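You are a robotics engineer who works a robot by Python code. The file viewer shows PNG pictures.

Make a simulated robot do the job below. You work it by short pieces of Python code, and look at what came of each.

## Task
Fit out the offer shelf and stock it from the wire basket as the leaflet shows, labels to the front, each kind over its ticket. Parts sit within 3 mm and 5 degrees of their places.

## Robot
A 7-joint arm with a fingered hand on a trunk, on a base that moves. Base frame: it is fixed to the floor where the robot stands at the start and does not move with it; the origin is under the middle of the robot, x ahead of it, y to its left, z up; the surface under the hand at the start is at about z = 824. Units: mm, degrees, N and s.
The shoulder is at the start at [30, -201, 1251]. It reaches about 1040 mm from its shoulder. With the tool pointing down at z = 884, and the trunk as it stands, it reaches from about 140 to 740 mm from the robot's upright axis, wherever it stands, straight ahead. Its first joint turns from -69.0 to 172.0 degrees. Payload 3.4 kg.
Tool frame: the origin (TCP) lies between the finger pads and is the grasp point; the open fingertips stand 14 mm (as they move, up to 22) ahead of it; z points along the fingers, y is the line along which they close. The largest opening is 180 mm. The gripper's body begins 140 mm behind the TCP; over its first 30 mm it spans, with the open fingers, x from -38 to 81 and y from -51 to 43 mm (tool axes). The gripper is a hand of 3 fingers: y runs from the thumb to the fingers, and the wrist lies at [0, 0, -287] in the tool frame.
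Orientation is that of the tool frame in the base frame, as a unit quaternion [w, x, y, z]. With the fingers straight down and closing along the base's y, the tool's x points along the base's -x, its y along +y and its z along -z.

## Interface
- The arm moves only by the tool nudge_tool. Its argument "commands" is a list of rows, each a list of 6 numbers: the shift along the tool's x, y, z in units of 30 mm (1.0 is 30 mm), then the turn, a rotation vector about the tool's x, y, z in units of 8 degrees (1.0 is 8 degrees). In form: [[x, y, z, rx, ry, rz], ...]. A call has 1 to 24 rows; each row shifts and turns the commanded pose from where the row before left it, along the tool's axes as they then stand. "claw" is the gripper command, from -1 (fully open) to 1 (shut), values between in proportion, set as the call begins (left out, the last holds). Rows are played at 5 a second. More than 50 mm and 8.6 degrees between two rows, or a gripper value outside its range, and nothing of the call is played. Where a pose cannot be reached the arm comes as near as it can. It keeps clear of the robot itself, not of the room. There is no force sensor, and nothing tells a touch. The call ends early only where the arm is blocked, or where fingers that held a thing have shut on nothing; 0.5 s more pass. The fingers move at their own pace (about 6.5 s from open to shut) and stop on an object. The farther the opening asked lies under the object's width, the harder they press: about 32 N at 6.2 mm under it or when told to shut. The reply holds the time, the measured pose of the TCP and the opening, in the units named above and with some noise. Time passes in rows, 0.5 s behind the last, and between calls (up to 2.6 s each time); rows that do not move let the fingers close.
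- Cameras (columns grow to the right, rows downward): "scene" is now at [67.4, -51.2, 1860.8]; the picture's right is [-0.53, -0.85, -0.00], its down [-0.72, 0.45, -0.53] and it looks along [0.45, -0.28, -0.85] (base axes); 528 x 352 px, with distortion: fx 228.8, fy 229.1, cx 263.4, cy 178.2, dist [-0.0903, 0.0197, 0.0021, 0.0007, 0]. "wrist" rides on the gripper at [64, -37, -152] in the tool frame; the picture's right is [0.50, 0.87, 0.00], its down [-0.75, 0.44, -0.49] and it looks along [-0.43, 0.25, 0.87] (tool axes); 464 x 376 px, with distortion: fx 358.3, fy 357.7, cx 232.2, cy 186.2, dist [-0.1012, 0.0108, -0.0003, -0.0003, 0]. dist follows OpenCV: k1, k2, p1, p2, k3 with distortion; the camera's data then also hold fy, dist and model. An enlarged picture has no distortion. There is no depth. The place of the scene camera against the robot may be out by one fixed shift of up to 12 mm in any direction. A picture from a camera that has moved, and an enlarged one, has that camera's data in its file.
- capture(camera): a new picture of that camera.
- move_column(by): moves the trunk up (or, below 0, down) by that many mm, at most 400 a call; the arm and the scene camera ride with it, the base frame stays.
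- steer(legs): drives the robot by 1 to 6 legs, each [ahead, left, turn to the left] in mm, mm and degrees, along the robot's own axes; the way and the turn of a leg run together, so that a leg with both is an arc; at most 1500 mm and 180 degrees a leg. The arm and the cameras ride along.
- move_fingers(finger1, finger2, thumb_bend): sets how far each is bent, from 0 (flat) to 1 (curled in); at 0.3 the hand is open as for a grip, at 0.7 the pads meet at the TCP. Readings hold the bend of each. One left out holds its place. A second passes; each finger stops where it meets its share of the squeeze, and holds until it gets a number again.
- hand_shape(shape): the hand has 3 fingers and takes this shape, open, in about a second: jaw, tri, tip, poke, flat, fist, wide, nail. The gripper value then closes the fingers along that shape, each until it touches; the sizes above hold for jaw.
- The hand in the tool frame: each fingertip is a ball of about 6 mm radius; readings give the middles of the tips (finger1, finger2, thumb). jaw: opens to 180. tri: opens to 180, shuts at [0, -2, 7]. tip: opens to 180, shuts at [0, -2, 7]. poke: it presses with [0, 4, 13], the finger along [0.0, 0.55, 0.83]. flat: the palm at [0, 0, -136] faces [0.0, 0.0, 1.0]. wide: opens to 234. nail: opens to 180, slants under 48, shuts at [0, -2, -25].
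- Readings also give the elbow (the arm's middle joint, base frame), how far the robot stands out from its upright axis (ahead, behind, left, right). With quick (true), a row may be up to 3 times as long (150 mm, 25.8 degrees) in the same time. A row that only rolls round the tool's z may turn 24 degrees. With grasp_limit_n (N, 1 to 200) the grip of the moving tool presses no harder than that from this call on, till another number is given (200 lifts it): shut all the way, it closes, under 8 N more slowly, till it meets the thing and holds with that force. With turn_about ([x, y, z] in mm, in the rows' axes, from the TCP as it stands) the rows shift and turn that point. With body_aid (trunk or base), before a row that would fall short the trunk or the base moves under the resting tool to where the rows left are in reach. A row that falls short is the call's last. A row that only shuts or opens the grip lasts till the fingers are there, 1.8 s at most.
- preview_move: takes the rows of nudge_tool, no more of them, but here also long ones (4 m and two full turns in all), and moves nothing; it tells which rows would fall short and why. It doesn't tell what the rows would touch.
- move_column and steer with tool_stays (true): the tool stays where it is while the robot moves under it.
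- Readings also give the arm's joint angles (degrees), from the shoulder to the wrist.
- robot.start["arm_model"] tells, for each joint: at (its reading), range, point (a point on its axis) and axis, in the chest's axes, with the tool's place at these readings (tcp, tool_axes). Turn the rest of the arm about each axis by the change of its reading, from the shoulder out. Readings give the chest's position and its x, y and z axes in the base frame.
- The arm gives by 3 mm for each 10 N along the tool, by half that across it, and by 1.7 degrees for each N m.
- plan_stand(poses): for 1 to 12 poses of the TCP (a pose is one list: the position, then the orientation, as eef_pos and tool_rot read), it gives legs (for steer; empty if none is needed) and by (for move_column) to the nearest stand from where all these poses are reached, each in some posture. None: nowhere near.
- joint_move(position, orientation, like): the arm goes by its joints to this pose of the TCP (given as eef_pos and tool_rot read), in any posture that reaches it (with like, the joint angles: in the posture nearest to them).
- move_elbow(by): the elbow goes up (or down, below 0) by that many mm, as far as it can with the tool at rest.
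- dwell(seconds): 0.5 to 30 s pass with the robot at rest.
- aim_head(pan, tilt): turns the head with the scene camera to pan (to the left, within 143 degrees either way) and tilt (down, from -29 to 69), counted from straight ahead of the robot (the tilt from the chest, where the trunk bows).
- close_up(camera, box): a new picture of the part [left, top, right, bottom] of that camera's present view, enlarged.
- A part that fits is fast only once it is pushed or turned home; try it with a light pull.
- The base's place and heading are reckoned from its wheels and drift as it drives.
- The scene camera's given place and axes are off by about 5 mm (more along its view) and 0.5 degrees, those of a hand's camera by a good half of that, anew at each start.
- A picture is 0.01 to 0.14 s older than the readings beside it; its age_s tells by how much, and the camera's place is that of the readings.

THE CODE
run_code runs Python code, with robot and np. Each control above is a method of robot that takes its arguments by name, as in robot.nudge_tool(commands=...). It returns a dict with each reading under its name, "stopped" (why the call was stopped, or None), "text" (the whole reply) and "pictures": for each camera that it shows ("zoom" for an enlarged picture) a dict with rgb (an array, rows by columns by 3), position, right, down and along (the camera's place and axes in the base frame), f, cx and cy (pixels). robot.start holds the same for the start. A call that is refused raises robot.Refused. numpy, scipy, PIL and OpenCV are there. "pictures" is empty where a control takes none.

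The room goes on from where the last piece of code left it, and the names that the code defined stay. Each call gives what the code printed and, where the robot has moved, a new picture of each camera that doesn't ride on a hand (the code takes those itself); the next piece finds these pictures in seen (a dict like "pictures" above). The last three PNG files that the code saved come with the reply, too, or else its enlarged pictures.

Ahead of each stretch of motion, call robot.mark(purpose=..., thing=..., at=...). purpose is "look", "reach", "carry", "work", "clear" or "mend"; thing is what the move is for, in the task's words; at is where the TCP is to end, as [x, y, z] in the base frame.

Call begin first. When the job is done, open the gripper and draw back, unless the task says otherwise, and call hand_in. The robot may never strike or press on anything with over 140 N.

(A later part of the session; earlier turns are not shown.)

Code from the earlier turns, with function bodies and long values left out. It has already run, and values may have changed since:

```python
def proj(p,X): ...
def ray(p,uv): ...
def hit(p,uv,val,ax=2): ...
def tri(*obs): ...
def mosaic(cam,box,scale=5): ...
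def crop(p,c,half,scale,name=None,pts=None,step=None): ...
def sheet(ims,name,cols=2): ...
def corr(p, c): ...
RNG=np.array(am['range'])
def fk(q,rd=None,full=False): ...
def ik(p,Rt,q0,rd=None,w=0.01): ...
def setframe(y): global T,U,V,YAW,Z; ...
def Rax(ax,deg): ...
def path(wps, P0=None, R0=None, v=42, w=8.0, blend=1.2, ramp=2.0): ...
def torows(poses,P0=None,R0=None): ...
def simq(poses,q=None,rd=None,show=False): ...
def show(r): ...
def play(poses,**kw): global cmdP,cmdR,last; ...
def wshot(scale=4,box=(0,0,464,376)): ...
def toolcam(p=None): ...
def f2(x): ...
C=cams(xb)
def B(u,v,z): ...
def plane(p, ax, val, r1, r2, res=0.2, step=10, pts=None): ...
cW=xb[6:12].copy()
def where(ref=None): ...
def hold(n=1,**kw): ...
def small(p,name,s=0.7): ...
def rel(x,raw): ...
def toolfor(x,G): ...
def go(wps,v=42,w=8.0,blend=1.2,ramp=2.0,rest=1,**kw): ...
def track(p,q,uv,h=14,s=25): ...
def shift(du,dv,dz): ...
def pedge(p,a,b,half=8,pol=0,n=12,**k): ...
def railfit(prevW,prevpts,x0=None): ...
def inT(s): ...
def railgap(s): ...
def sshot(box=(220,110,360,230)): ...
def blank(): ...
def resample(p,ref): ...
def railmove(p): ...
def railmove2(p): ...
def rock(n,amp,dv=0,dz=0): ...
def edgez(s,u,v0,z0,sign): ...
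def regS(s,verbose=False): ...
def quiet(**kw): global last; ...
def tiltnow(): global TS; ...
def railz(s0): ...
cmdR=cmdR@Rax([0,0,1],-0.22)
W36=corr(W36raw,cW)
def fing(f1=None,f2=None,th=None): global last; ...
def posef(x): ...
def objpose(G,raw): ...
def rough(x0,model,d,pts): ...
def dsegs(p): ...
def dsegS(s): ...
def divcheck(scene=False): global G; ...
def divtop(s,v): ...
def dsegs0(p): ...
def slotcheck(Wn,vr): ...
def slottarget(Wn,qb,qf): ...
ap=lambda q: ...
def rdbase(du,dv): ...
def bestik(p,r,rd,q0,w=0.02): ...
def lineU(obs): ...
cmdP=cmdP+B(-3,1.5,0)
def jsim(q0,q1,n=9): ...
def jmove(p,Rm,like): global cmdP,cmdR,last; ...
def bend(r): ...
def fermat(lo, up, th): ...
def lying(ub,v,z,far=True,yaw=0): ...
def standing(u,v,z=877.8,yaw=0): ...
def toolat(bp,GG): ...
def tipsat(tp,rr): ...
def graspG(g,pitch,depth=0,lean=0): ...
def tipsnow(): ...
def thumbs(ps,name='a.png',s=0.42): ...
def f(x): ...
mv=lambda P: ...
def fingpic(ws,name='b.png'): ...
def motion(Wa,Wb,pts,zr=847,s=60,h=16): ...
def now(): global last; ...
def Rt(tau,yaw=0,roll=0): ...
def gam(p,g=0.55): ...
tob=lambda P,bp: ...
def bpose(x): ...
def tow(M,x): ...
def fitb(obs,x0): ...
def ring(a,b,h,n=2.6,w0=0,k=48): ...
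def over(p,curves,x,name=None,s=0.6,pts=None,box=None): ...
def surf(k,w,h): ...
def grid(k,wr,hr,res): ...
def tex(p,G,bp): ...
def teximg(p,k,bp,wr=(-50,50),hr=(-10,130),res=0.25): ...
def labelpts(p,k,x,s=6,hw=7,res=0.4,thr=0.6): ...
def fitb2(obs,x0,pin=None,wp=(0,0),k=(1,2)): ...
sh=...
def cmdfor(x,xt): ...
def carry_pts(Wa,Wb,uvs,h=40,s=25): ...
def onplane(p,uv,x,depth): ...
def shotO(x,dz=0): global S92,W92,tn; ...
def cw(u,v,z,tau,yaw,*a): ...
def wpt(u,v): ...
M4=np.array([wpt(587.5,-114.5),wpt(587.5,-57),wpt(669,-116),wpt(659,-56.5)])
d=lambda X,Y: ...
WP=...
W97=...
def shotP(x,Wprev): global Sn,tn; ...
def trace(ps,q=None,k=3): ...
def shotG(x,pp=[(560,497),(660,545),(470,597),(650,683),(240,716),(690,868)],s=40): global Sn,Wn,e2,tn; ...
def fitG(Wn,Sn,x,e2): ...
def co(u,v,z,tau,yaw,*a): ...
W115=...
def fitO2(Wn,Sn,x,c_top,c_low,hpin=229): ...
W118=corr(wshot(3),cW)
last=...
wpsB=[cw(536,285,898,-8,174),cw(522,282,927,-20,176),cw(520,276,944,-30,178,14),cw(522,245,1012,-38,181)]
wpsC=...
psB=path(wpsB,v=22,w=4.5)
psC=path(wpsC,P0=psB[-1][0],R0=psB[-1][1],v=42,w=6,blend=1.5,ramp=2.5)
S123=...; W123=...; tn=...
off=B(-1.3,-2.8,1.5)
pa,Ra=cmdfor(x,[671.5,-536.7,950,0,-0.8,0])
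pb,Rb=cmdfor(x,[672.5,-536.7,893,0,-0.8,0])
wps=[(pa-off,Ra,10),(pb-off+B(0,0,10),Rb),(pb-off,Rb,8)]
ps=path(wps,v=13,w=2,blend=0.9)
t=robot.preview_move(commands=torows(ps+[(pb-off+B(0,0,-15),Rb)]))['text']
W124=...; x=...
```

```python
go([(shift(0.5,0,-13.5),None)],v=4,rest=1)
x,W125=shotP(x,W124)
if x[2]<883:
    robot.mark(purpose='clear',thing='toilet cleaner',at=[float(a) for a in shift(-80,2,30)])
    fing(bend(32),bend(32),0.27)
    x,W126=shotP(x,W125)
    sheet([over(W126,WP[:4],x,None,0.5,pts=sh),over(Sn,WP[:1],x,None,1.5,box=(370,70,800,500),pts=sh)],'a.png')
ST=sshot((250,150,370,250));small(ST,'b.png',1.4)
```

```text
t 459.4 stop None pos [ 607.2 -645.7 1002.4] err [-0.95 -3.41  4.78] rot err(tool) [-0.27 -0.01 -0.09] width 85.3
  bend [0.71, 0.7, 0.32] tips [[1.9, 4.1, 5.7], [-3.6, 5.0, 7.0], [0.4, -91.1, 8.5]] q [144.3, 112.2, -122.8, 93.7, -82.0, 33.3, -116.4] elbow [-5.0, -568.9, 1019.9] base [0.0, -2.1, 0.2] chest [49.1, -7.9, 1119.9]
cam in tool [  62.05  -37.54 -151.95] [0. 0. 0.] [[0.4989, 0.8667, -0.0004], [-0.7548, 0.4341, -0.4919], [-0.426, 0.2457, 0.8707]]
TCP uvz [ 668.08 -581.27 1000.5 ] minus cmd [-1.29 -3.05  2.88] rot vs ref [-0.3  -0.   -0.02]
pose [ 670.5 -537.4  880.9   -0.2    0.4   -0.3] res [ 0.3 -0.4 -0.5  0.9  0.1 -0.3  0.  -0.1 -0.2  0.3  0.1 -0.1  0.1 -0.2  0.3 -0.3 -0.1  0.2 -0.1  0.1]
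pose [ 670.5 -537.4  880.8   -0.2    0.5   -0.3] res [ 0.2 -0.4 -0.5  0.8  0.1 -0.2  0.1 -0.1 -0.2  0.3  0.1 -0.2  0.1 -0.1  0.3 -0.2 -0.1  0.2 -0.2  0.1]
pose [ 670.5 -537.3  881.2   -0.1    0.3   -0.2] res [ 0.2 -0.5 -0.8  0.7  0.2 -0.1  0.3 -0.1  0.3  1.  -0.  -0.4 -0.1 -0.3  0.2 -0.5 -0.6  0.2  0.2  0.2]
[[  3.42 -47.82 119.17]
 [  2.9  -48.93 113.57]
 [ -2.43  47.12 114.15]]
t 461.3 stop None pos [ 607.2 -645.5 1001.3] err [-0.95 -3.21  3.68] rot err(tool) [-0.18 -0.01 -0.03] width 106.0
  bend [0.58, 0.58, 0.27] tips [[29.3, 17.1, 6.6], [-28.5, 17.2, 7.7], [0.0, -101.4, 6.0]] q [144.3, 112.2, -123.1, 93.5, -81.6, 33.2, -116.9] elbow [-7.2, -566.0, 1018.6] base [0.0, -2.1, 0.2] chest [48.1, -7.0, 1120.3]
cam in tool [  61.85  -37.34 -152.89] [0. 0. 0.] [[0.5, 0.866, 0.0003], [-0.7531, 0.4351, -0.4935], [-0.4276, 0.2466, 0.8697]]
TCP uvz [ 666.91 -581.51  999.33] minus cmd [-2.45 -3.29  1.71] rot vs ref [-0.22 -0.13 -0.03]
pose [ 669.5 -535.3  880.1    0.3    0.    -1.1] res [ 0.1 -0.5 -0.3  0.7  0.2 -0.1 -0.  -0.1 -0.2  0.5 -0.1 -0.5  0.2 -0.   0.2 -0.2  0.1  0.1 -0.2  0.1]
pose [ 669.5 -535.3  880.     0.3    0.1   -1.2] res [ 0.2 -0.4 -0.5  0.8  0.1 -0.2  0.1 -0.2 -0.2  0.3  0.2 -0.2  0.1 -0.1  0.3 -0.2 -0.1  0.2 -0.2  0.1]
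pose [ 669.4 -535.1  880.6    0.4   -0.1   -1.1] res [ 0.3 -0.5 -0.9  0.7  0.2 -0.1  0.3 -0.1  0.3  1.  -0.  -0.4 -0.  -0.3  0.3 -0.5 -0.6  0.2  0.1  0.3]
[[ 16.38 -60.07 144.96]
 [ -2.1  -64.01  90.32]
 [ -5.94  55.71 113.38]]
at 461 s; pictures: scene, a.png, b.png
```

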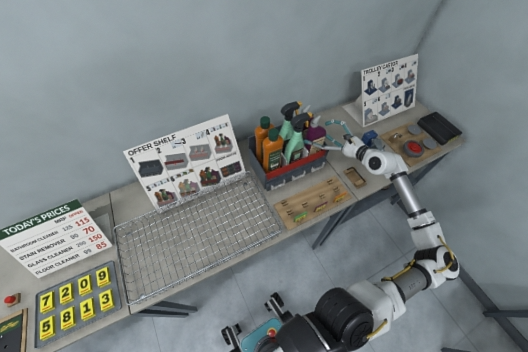

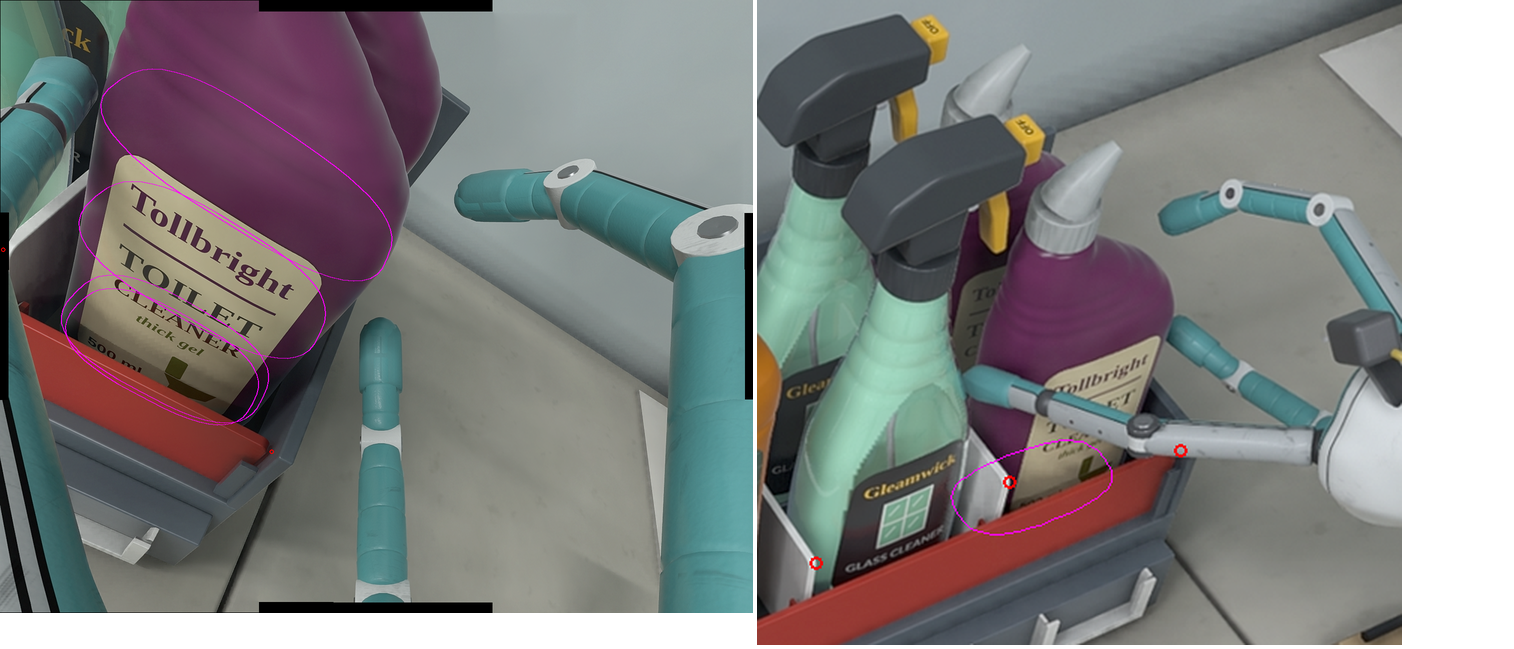

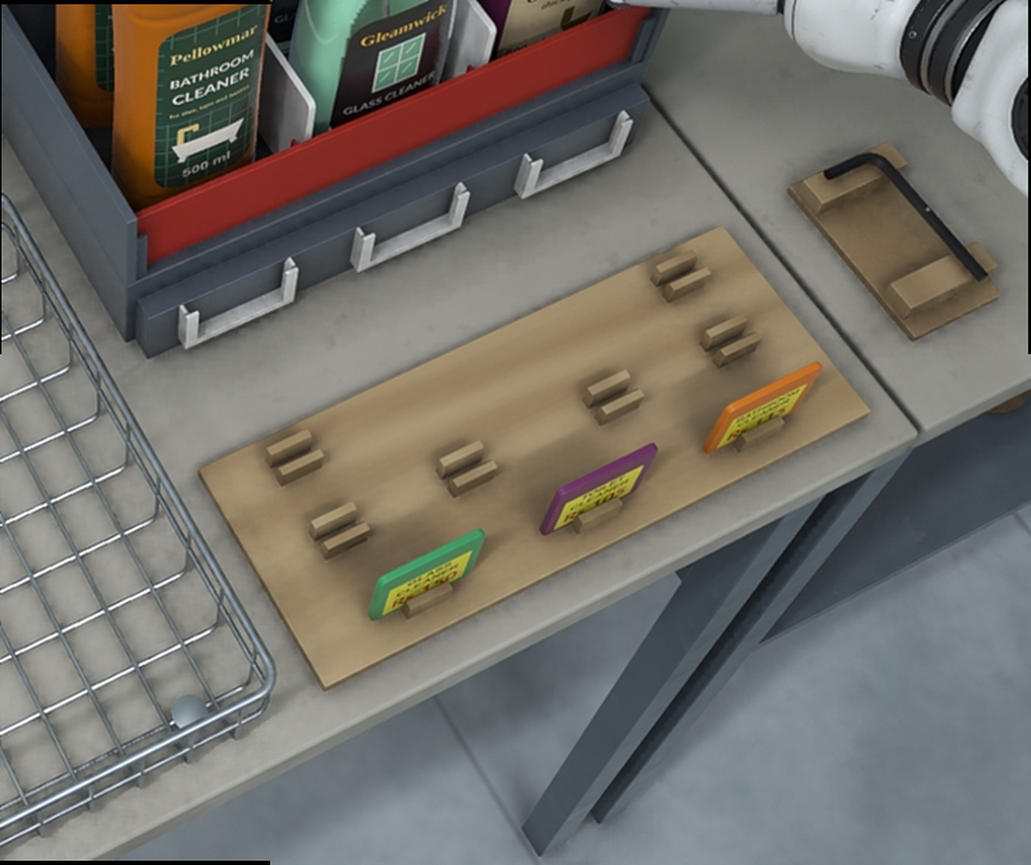

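```python
print(list(C.keys()))
cands={k:C[k] for k in C if k[0]=='W'};cands.update({k:globals()[k] for k in ['W36','W44','W118']})
for k,p in cands.items():
    uv=proj(p,np.array([B(428,v,860) for v in (-331,-430,-530)]));print(k,(p['position']@T).round(),p['rgb'].shape,round(p['f']),uv.round().tolist())
sheet([crop(ST,proj(ST,B(428,v,850))[0],(55,45),5) for v in (-331,-430,-530)]+[crop(ST,proj(ST,B(605,-324.6,848))[0],(55,45),5)],'a.png',2)
```

```text
['W0', 'W1', 'W2', 'S0', 'S1', 'S2']
W0 [ 376. -352. 1309.] (1633, 2008, 3) 1433 [[959.0, 207.0], [658.0, -22.0], [307.0, -290.0]]
W1 [ 477. -475. 1215.] (1633, 2008, 3) 1433 [[1286.0, 586.0], [1254.0, 182.0], [1211.0, -369.0]]
W2 [ 555. -494. 1116.] (1633, 2008, 3) 1433 [[1123.0, 1033.0], [1395.0, 690.0], [1769.0, 219.0]]
W36 [ 513. -409. 1033.] (1633, 2008, 3) 1433 [[1245.0, 877.0], [1749.0, 237.0], [2623.0, -872.0]]
W44 [ 510. -574. 1029.] (1633, 2008, 3) 1433 [[734.0, 1509.0], [996.0, 1178.0], [1384.0, 687.0]]
W118 [ 620. -294. 1266.] (1226, 1506, 3) 1075 [[65.0, 1180.0], [345.0, 1277.0], [583.0, 1359.0]]
at 461 s; pictures: a.png
```

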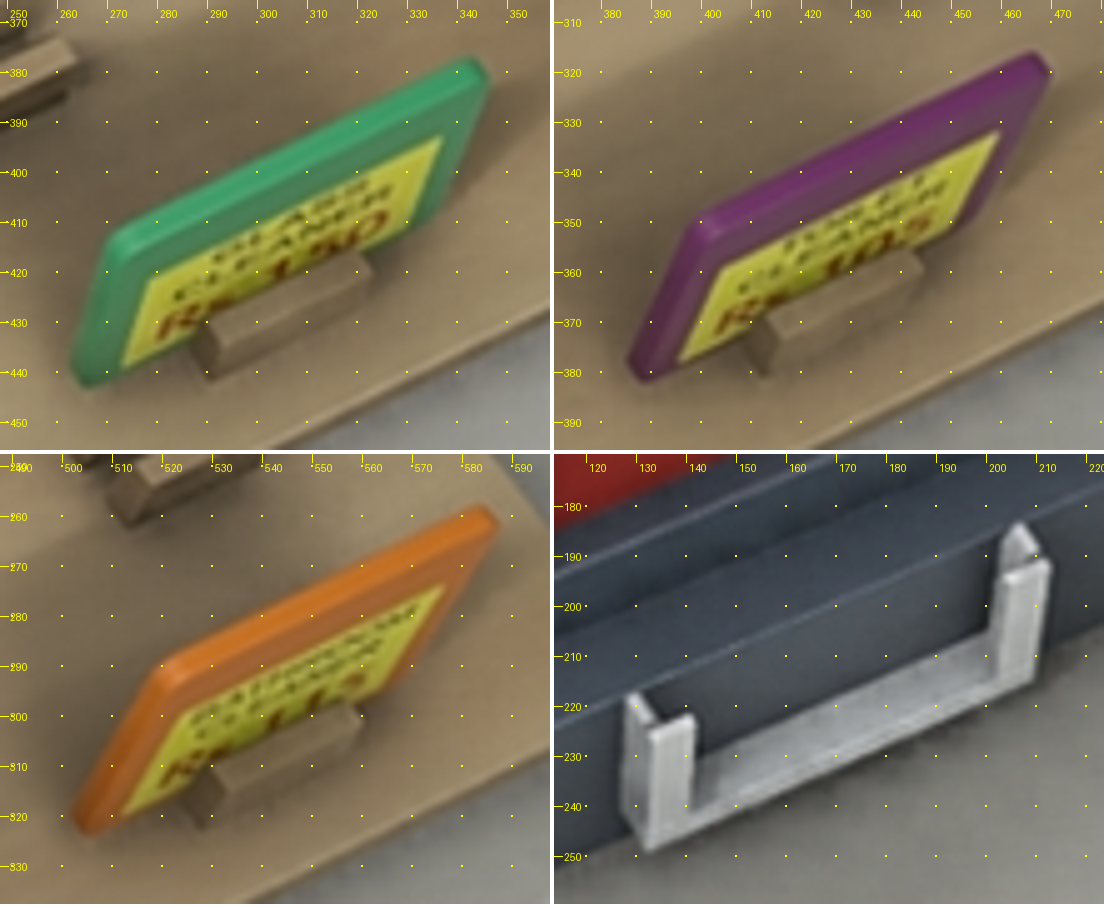

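```python
sheet([crop(W36,(1245,877),(230,230),1.3,step=50),crop(C['W2'],(1123,1033),(150,150),2,step=50),crop(C['W0'],(959,207),(100,100),3,step=20),crop(C['W1'],(1286,586),(120,120),2.5,step=20)],'a.png',2)
sheet([plane(W36,0,430,(815,900),(-375,-290),res=0.15),plane(ST,0,425,(815,900),(-375,-290),res=0.15)],'b.png')
hs={k:globals()[k] for k in ['W97','W115','W116','W117','W118','W123','W124','W126']}
for k,p in hs.items(): print(k,(p['position']@T).round(),proj(p,np.array([B(605,v,850) for v in (-324.6,-430.5,-536.5)])).round().tolist())
sheet([crop(gam(W115),proj(W115,B(605,-324.6,850))[0],(100,70),3,step=20),crop(gam(W97),proj(W97,B(605,-536.5,850))[0],(150,105),2,step=20),crop(gam(W118),proj(W118,B(605,-430.5,850))[0],(100,70),3,step=20),crop(gam(W126),proj(W126,B(605,-560,850))[0],(100,70),3,step=20)],'c.png')
```

```text
W97 [ 561. -552. 1216.] [[-538.0, 566.0], [-120.0, 757.0], [240.0, 921.0]]
W115 [ 597. -310. 1347.] [[443.0, 686.0], [656.0, 779.0], [847.0, 862.0]]
W116 [ 621. -293. 1286.] [[353.0, 696.0], [586.0, 824.0], [786.0, 933.0]]
W117 [ 619. -293. 1269.] [[359.0, 693.0], [600.0, 825.0], [805.0, 938.0]]
W118 [ 620. -294. 1266.] [[351.0, 691.0], [595.0, 823.0], [801.0, 936.0]]
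W123 [ 525. -553. 1195.] [[-640.0, 597.0], [-177.0, 789.0], [214.0, 951.0]]
W124 [ 541. -550. 1122.] [[-1039.0, 515.0], [-385.0, 804.0], [141.0, 1037.0]]
W126 [ 540. -550. 1109.] [[-1083.0, 465.0], [-397.0, 772.0], [150.0, 1018.0]]
at 461 s; pictures: a.png, b.png, c.png
```

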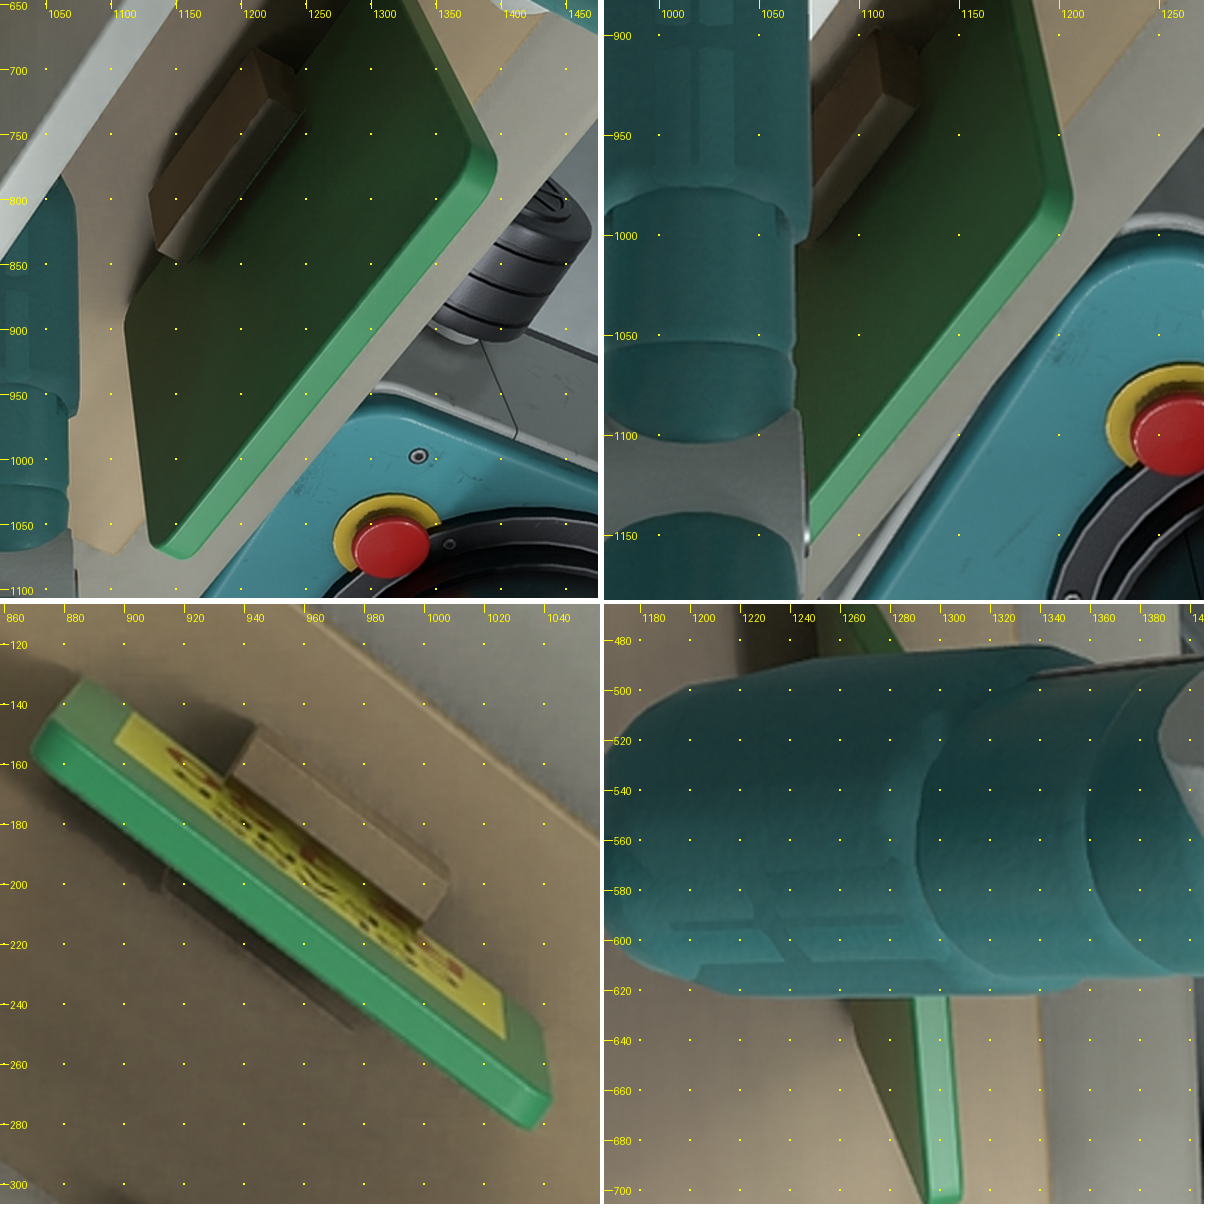

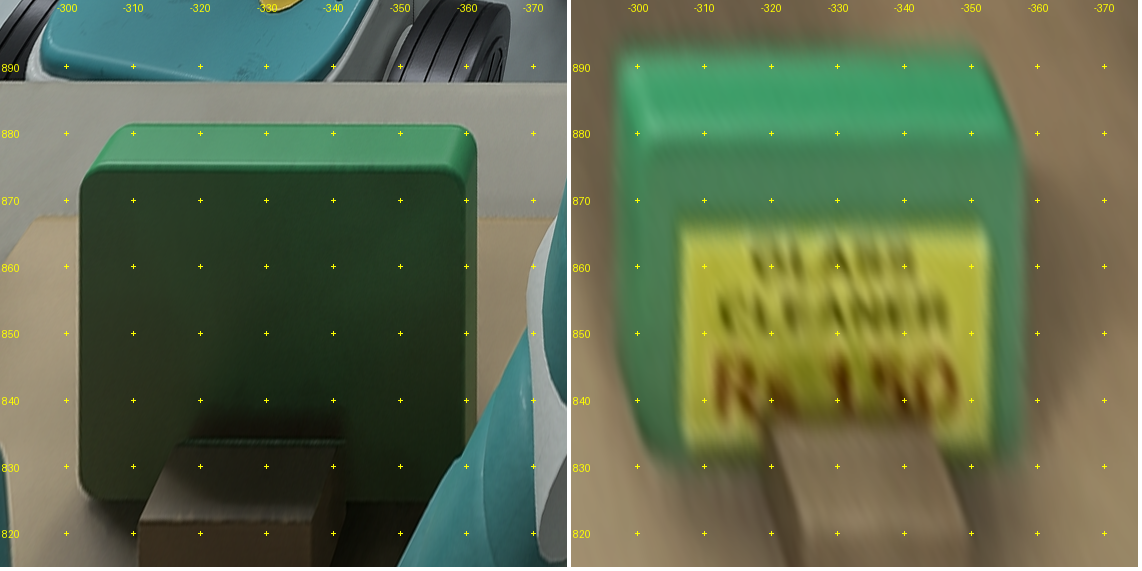

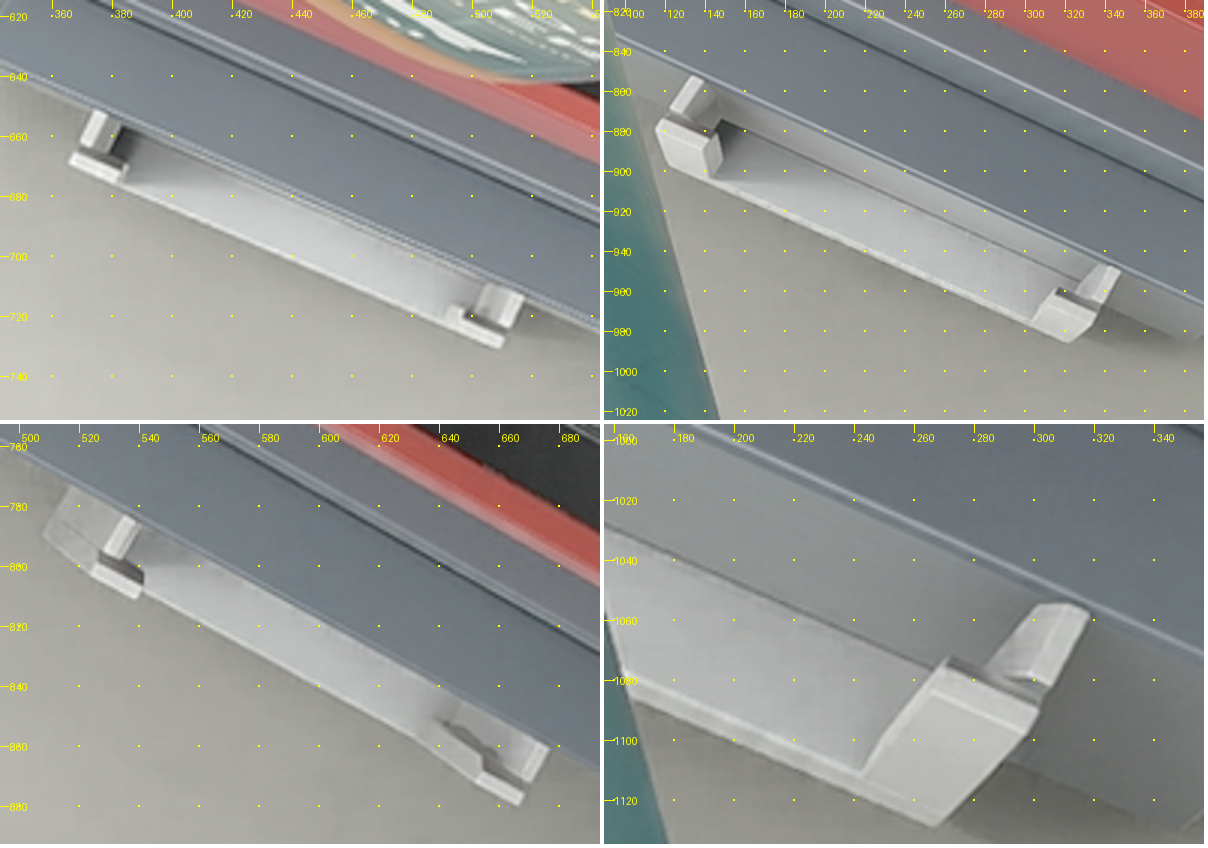

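```python
import inspect
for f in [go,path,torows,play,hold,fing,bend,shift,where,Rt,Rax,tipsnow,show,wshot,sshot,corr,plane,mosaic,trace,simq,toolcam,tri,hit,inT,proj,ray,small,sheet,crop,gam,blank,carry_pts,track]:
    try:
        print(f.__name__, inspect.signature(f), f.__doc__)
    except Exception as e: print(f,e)
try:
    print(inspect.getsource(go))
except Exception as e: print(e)
print(cmdP, cmdR, cmdP@T if not callable(cmdP) else None)
print(last.keys() if isinstance(last,dict) else last)
blank()
```

```text
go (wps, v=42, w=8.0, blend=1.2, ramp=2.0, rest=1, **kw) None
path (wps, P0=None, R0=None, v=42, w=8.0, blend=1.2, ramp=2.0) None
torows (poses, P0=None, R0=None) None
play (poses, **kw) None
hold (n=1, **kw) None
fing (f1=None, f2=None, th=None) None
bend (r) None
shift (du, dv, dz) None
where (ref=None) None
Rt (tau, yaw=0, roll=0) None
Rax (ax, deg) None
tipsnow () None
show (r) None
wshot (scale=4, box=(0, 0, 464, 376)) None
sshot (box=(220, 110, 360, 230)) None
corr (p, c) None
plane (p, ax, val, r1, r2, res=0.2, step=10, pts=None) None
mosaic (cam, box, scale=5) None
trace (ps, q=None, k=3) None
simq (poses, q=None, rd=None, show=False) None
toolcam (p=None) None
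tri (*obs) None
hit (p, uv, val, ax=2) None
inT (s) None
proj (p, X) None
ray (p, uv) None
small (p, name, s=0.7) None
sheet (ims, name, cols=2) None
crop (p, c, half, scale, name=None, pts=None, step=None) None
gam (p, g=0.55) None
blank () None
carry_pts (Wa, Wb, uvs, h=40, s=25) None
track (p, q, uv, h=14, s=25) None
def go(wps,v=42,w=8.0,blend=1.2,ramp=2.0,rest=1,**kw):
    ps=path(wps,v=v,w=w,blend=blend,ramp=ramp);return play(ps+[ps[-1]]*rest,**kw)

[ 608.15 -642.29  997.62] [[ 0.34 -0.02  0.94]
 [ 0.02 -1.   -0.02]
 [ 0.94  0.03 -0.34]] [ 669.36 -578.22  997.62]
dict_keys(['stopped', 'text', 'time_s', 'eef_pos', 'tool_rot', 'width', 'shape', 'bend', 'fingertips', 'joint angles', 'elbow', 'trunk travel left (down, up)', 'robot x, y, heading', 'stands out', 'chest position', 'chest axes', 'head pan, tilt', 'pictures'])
at 461 s; pictures: n.png
```

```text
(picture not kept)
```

```python
robot.mark(purpose='clear',thing='toilet cleaner',at=[float(x) for x in shift(-105,6,50)])
go([(shift(-35,1.5,13),None,12),(shift(-105,6,50),Rt(-52,180),25)],v=30,rest=0)
where()
S=sshot((220,90,380,250));small(S,'a.png',0.9)
```

```text
t 463.5 stop None pos [ 503.1 -629.2 1053. ] err [-1.18 -3.39  5.38] rot err(tool) [-0.57 -0.09  0.1 ] width 106.0
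  bend [0.58, 0.58, 0.27] tips [[29.3, 17.1, 6.6], [-28.4, 15.3, 7.1], [0.0, -101.4, 6.0]] q [134.6, 112.1, -93.8, 102.3, -93.5, 69.5, -95.2] elbow [-25.7, -568.2, 1049.7] base [0.0, -2.1, 0.2] chest [47.6, -6.8, 1120.6]
TCP uvz [ 561.85 -575.6  1050.68] minus cmd [-2.51 -3.38  3.06] rot vs ref [-0.6  -0.13  0.13]
at 464 s; pictures: scene, a.png
```

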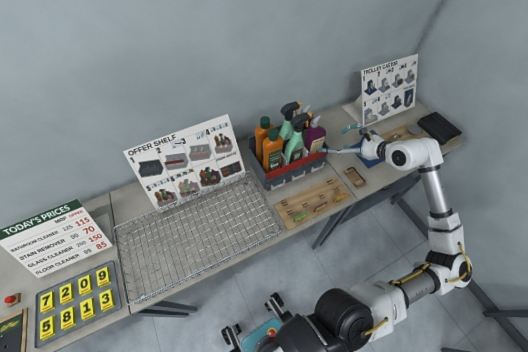

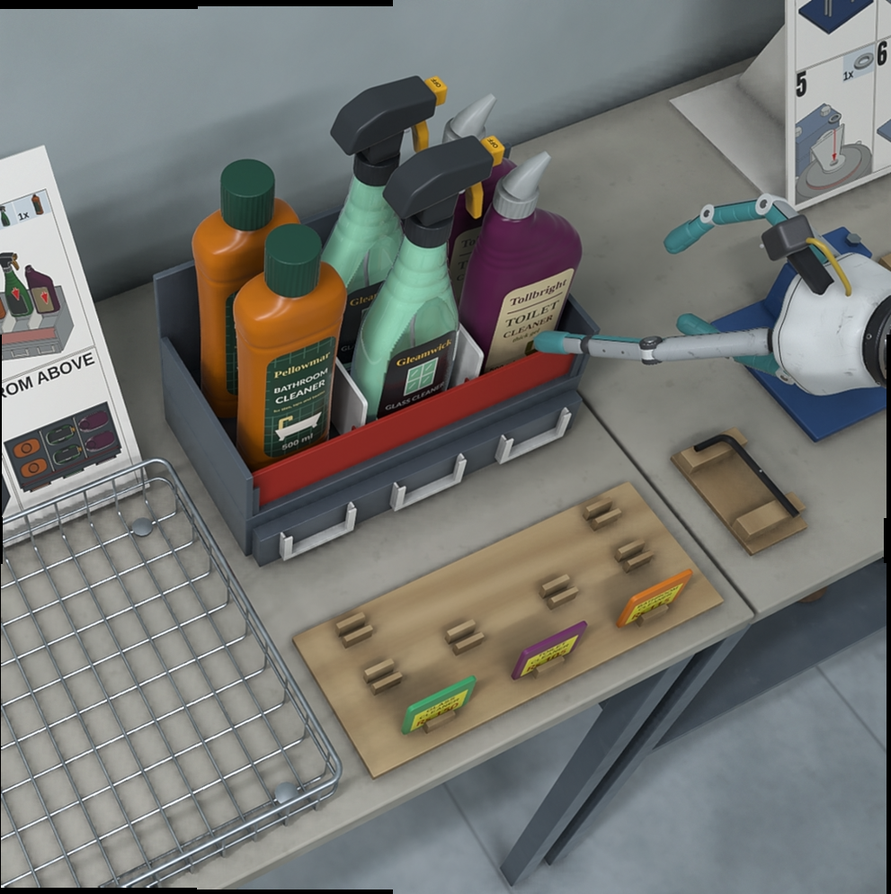

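```python
Lf=mosaic('scene',[120,110,250,215],6);small(Lf,'a.png',1.4)
ST2=sshot((270,170,360,240));St=inT(ST2)
sheet([plane(St,0,426.5,(820,890),(-570,-290),res=0.25,step=20),plane(St,2,876,(400,460),(-570,-290),res=0.25,step=10)],'b.png',1)
W=corr(wshot(3),cW);small(W,'c.png',0.7)
```

```text
cam in tool [  61.27  -37.16 -151.83] [0. 0. 0.] [[0.4994, 0.8663, -0.0002], [-0.754, 0.4347, -0.4925], [-0.4266, 0.2461, 0.8704]]
at 464 s; pictures: a.png, b.png, c.png
```

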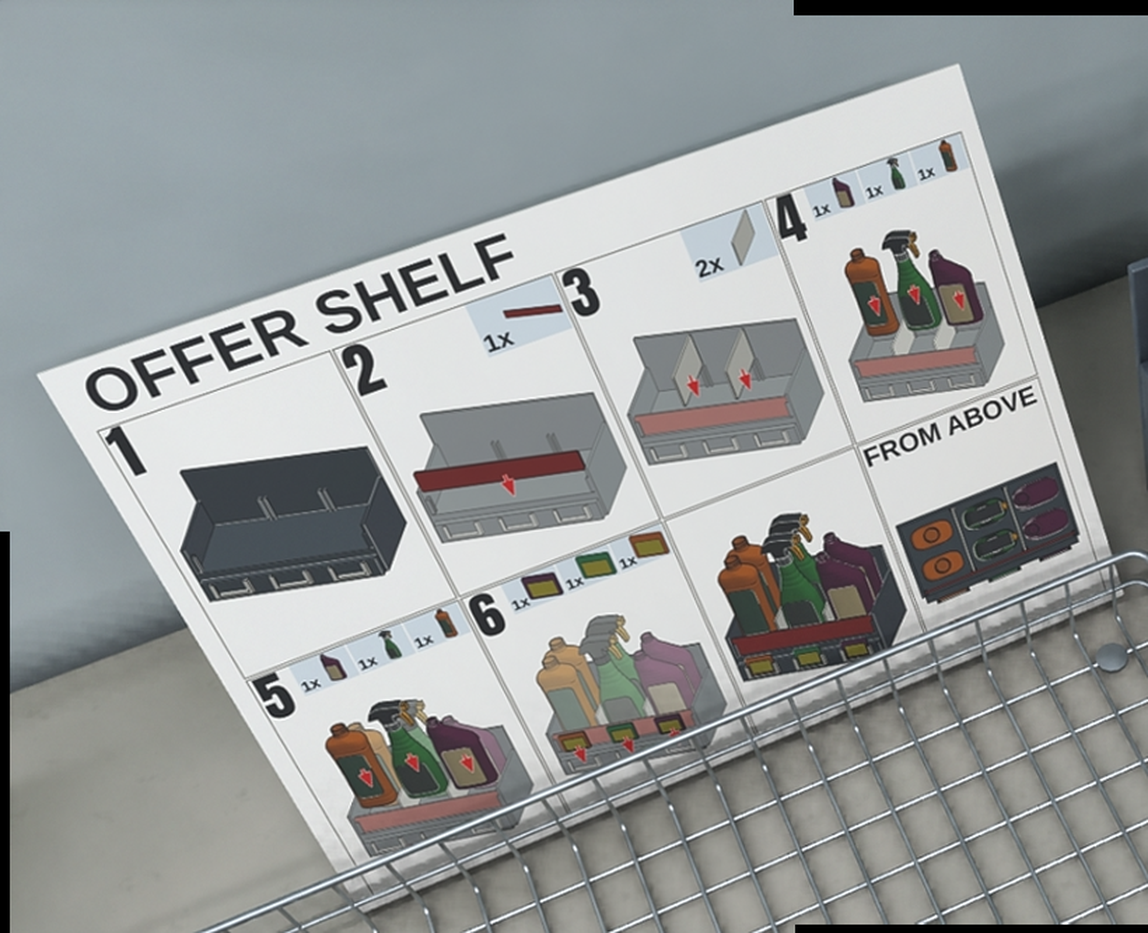

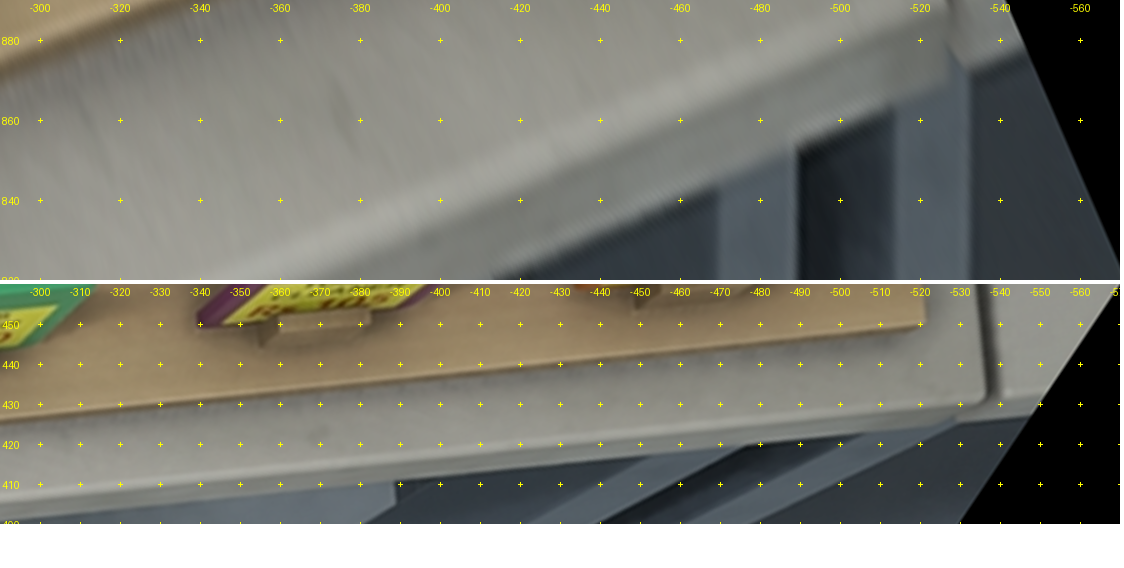

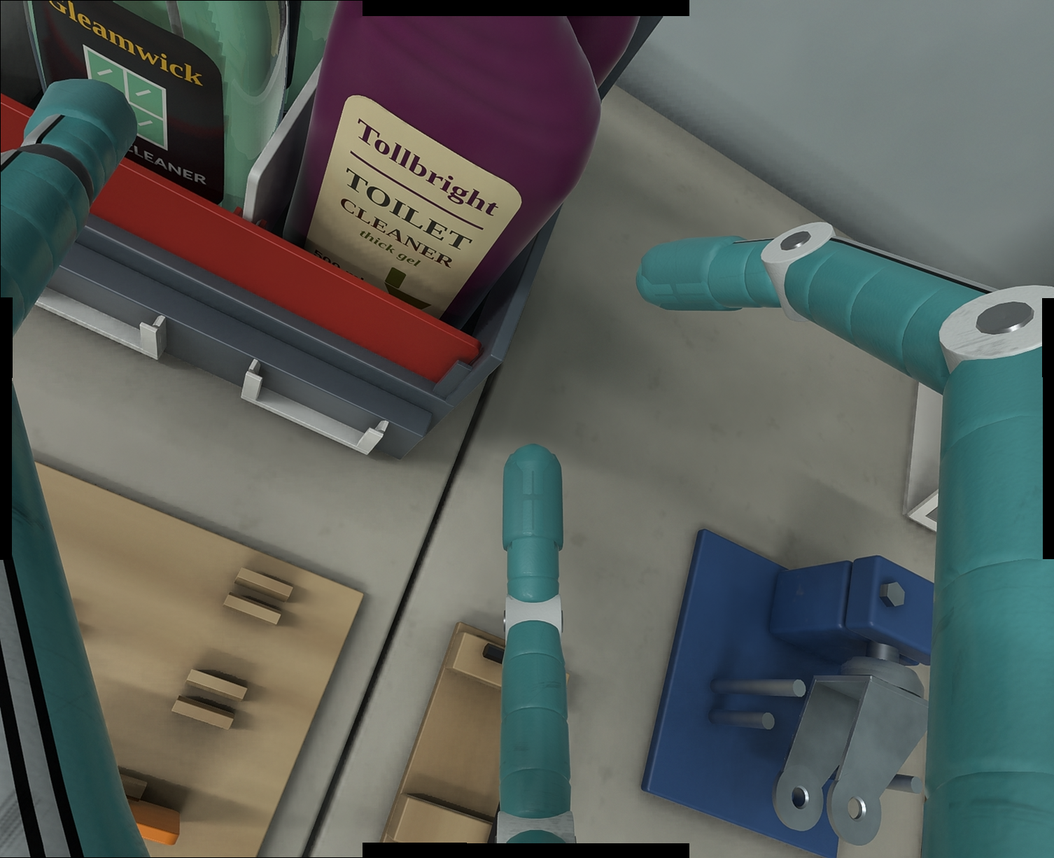

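```python
sheet([plane(ST2,0,426.5,(820,890),(-570,-290),res=0.25,step=20),plane(ST2,2,876,(400,460),(-570,-290),res=0.25,step=10),plane(ST,0,426.5,(820,890),(-570,-290),res=0.25,step=20),plane(ST,2,876,(400,460),(-570,-290),res=0.25,step=10)],'b.png',1)
print(RNG)
print(Rt(-40,180).T@T)
```

```text
[[ -66.  170.]
 [ -23.  147.]
 [-147.  147.]
 [   2.  144.]
 [-164.  164.]
 [-115.  115.]
 [-172.  172.]]
[[ 0.77 -0.    0.64]
 [-0.   -1.   -0.  ]
 [ 0.64 -0.   -0.77]]
at 464 s; pictures: b.png
```

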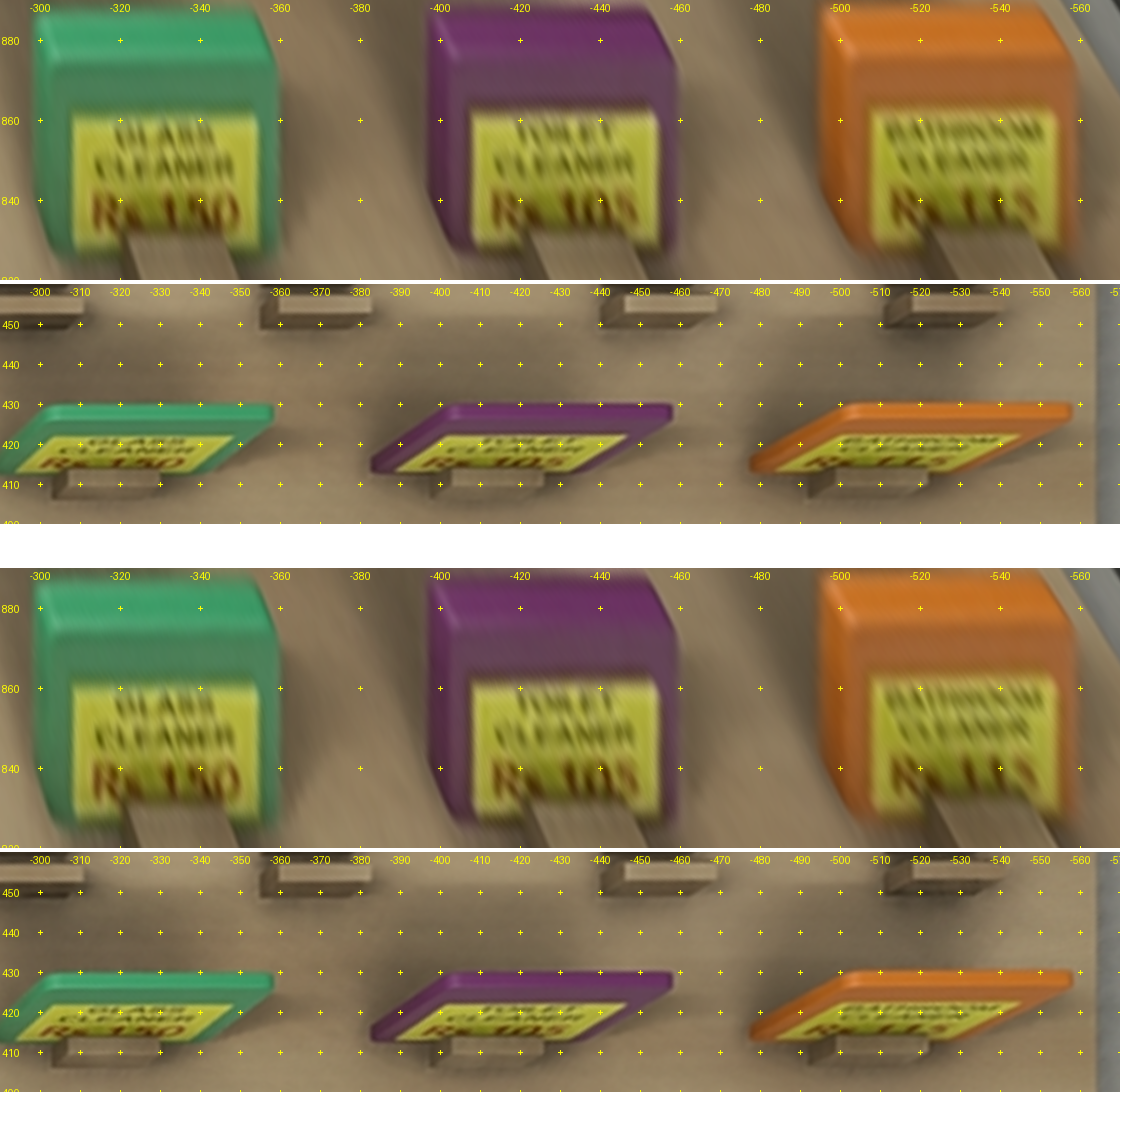

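```python
print(robot.start['chest position'],robot.start['chest axes'],last['chest position'],last['chest axes'])
def rdmix(f):
    A0=np.array(last['chest axes']);A1=np.array(robot.start['chest axes']);A=A0*(1-f)+A1*f;a,_,b=np.linalg.svd(A)
    return {'chest axes':(a@b).tolist(),'chest position':(np.array(last['chest position'])*(1-f)+np.array(robot.start['chest position'])*f).tolist()}
RK=Rt(-40,180)
def tk(u,v,z,R=RK): return B(u,v-29,z)-R@np.array([0,0,7.])
seq=[]
for vt,vh in((-531,-324.6),(-331,-430.5),(-431,-536.5)):
    seq+=[(428.5,vt,910),(428.5,vt,868),(428.5,vt,920),(606.5,vh,920),(606.5,vh,874),(570,vh,930)]
for f in (0,0.5,0.75,1):
    rd=rdmix(f);q=np.array(last['joint angles']);q,_=ik(cmdP,cmdR,q,rd);P0,R0=cmdP,cmdR;print('f',f,q.round())
    for s in seq:
        ps=path([(tk(*s),RK)],P0,R0);q,w,m=simq(ps,q,rd);P0,R0=ps[-1]
        if s[2] in(868,874): kk=fk(q,rd,True)[2];print(s,q.round(),w,m,(kk[3]@T).round(),(kk[5]@T).round())
blank()
```

```text
[11.0, -5.7, 1250.9] [[0.9994, 0.0002, -0.0338], [0.0, 1.0, 0.0054], [0.0338, -0.0054, 0.9994]] [47.6, -6.8, 1120.6] [[0.988, 0.001, -0.1546], [0.0, 1.0, 0.0066], [0.1546, -0.0065, 0.988]]
f 0 [135. 113. -95. 101. -93.  68. -97.]
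(428.5, -531, 868) [ 130.  135. -103.  115.  -96.   69. -105.] 0.0 12 [ -96. -507.  983.] [ 239. -560. 1093.]
(606.5, -324.6, 874) [ 125.   93. -114.  121. -114.   60.  -50.] 0.0 23 [ 138. -576. 1110.] [ 417. -354. 1099.]
(428.5, -331, 868) [ 104.  123.  -93.  144. -110.   57.  -58.] 2.8 0 [ -63. -549. 1100.] [ 241. -363. 1094.]
(606.5, -430.5, 874) [ 69. 102. -66. 110. -99.  45. -70.] 0.0 34 [  85. -578. 1155.] [ 417. -459. 1099.]
(428.5, -431, 868) [ 78. 131. -85. 130. -93.  33. -81.] 0.0 14 [ -94. -525. 1203.] [ 239. -460. 1093.]
(606.5, -536.5, 874) [ 74. 105. -76.  95. -81.  40. -96.] 0.0 42 [  65. -577. 1153.] [ 417. -565. 1099.]
f 0.5 [ 132.  114. -106.  102.  -95.   59.  -98.]
(428.5, -531, 868) [ 126.  135. -113.  112.  -99.   59. -106.] 0.0 12 [-111. -509. 1047.] [ 239. -560. 1093.]
(606.5, -324.6, 874) [ 124.   88. -127.  117. -122.   50.  -43.] 0.0 20 [ 148. -572. 1185.] [ 417. -354. 1099.]
(428.5, -331, 868) [ 121.  125. -120.  141. -124.   61.  -61.] 0.0 2 [ -69. -542. 1083.] [ 239. -360. 1093.]
(606.5, -430.5, 874) [ 123.   99. -125.  106. -109.   46.  -70.] 0.0 22 [  85. -579. 1153.] [ 417. -459. 1099.]
(428.5, -431, 868) [ 120.  132. -115.  128. -109.   55.  -86.] 0.0 15 [-112. -518. 1073.] [ 239. -460. 1093.]
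(606.5, -536.5, 874) [ 123.  102. -124.   91.  -93.   43.  -95.] 0.0 23 [  63. -578. 1142.] [ 417. -565. 1099.]
f 0.75 [ 132.  115. -111.  101.  -96.   54.  -98.]
(428.5, -531, 868) [ 124.  134. -119.  110. -101.   53. -107.] 0.0 13 [-114. -512. 1079.] [ 239. -560. 1093.]
(606.5, -324.6, 874) [ 123.   84. -135.  115. -126.   45.  -38.] 0.0 12 [ 161. -567. 1229.] [ 417. -354. 1099.]
(428.5, -331, 868) [ 120.  123. -127.  139. -130.   56.  -58.] 0.0 3 [ -65. -547. 1117.] [ 239. -360. 1093.]
(606.5, -430.5, 874) [ 122.   96. -131.  103. -111.   40.  -67.] 0.0 16 [  94. -579. 1193.] [ 417. -459. 1099.]
(428.5, -431, 868) [ 117.  130. -120.  125. -113.   50.  -84.] 0.0 17 [-111. -526. 1112.] [ 239. -460. 1093.]
(606.5, -536.5, 874) [ 121.  100. -131.   88.  -91.   37.  -95.] 0.0 16 [  70. -580. 1180.] [ 417. -565. 1099.]
f 1 [ 131.  115. -117.  100.  -97.   50.  -99.]
(428.5, -531, 868) [ 124.  132. -124.  107. -102.   49. -107.] 0.0 15 [-114. -516. 1110.] [ 239. -560. 1093.]
(606.5, -324.6, 874) [ 121.   79. -141.  112. -131.   40.  -29.] 0.0 6 [ 182. -558. 1276.] [ 417. -354. 1099.]
(428.5, -331, 868) [ 120.  120. -134.  136. -136.   52.  -54.] 0.0 6 [ -57. -554. 1151.] [ 239. -360. 1093.]
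(606.5, -430.5, 874) [ 119.   91. -137.  100. -112.   33.  -63.] 0.0 10 [ 109. -577. 1236.] [ 417. -459. 1099.]
(428.5, -431, 868) [ 115.  127. -126.  122. -117.   44.  -80.] 0.0 19 [-105. -536. 1152.] [ 239. -460. 1093.]
(606.5, -536.5, 874) [ 118.   96. -137.   85.  -86.   29.  -97.] 0.0 10 [  83. -580. 1223.] [ 417. -565. 1099.]
at 464 s; pictures: n.png
```

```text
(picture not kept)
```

```python
robot.mark(purpose='reach',thing='bathroom cleaner ticket',at=[float(x) for x in tk(428.5,-531,868)])
last=robot.move_column(by=100,tool_stays=True);show(last);p_,r_=where()
print(last['text'])
blank()
```

```text
t 465.6 stop None pos [ 503.5 -628.9 1050.8] err [-0.78 -3.09  3.18] rot err(tool) [-0.52 -0.09 -0.  ] width 106.0
  bend [0.58, 0.58, 0.27] tips [[29.3, 17.1, 6.6], [-28.4, 15.3, 7.1], [0.0, -101.4, 6.0]] q [130.9, 114.5, -110.3, 102.1, -97.3, 55.5, -96.3] elbow [-62.4, -563.9, 1131.3] base [-0.1, -2.1, 0.2] chest [16.4, -8.0, 1218.6]
TCP uvz [ 563.01 -577.43 1050.9 ] minus cmd [-1.35 -5.21  3.28] rot vs ref [-0.54 -0.13  0.04]
time_s: 465.6
eef_pos: [503.5, -628.9, 1050.8]
tool_rot: [0.026, 0.898, -0.047, 0.437]
width: 106.0
shape: fingers
bend: [0.58, 0.58, 0.27]
fingertips: [[29.3, 17.1, 6.6], [-28.4, 15.3, 7.1], [0.0, -101.4, 6.0]]
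joint angles: [130.9, 114.5, -110.3, 102.1, -97.3, 55.5, -96.3]
elbow: [-62.4, -563.9, 1131.3]
trunk travel left (down, up): [-327.0, 215.0]
robot x, y, heading: [-0.1, -2.1, 0.2]
stands out: [536.0, 258.0, 239.0, 714.0]
chest position: [16.4, -8.0, 1218.6]
chest axes: [[0.9986, 0.0003, -0.0529], [0.0, 1.0, 0.0066], [0.0529, -0.0066, 0.9986]]
head pan, tilt: [-32.1, 57.8]
at 466 s; pictures: scene, n.png
```

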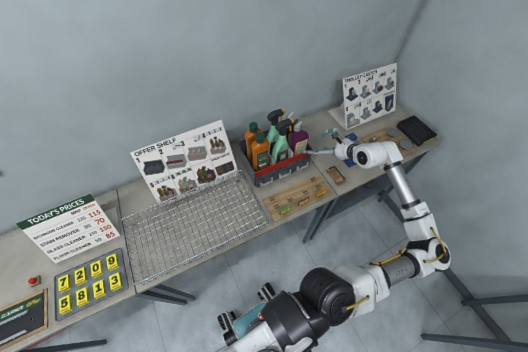

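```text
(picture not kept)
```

```python
def tkp(u,v,z,R=RK,yc=-35.): return B(u,v,z)-R@np.array([0,yc,7.])
tgt=tkp(428.5,-531+2.5,900)
ps=path([(tgt+B(10,0,35),RK),(tgt,RK,25)],v=40)
pv=robot.preview_move(commands=torows(ps));print(pv['text'][:400])
fing(0.705,0.705,bend(74))
play(ps+[ps[-1]]);where()
W=corr(wshot(4),cW);small(W,'a.png',0.55)
```

```text
every row is in reach
fingertips at the last pose, as now bent (base frame): [[390.0, -626.0, 923.0], [346.0, -621.0, 886.0], [380.0, -507.0, 905.0]]
t 466.7 stop None pos [ 503.7 -630.2 1052.6] err [-0.58 -4.39  4.98] rot err(tool) [-0.41  0.01  0.05] width 64.7
  bend [0.7, 0.7, 0.38] tips [[6.0, 4.3, 7.1], [-6.3, 2.5, 7.9], [-0.2, -76.0, 8.4]] q [130.9, 114.4, -110.2, 102.2, -97.3, 55.6, -96.2] elbow [-59.9, -562.6, 1125.4] base [0.0, -2.1, 0.2] chest [16.3, -8.0, 1218.5]
t 469.3 stop None pos [ 366.2 -606.1  907.7] err [ 0.71 -3.    2.34] rot err(tool) [-0.12  0.17  0.07] width 64.7
  bend [0.7, 0.7, 0.39] tips [[6.0, 4.3, 7.1], [-6.3, 2.5, 7.9], [-0.2, -76.0, 8.4]] q [123.2, 132.6, -113.4, 111.5, -100.0, 57.7, -104.3] elbow [-161.1, -504.9, 1088.6] base [0.0, -2.1, 0.2] chest [15.2, -7.0, 1220.9]
TCP uvz [ 422.87 -567.08  906.69] minus cmd [-1.13 -3.58  1.33] rot vs ref [-0.26  0.06  0.04]
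cam in tool [  61.99  -36.75 -152.39] [0. 0. 0.] [[0.5005, 0.8657, -0.0011], [-0.7529, 0.4346, -0.4943], [-0.4273, 0.2482, 0.8693]]
at 469 s; pictures: scene, a.png
```

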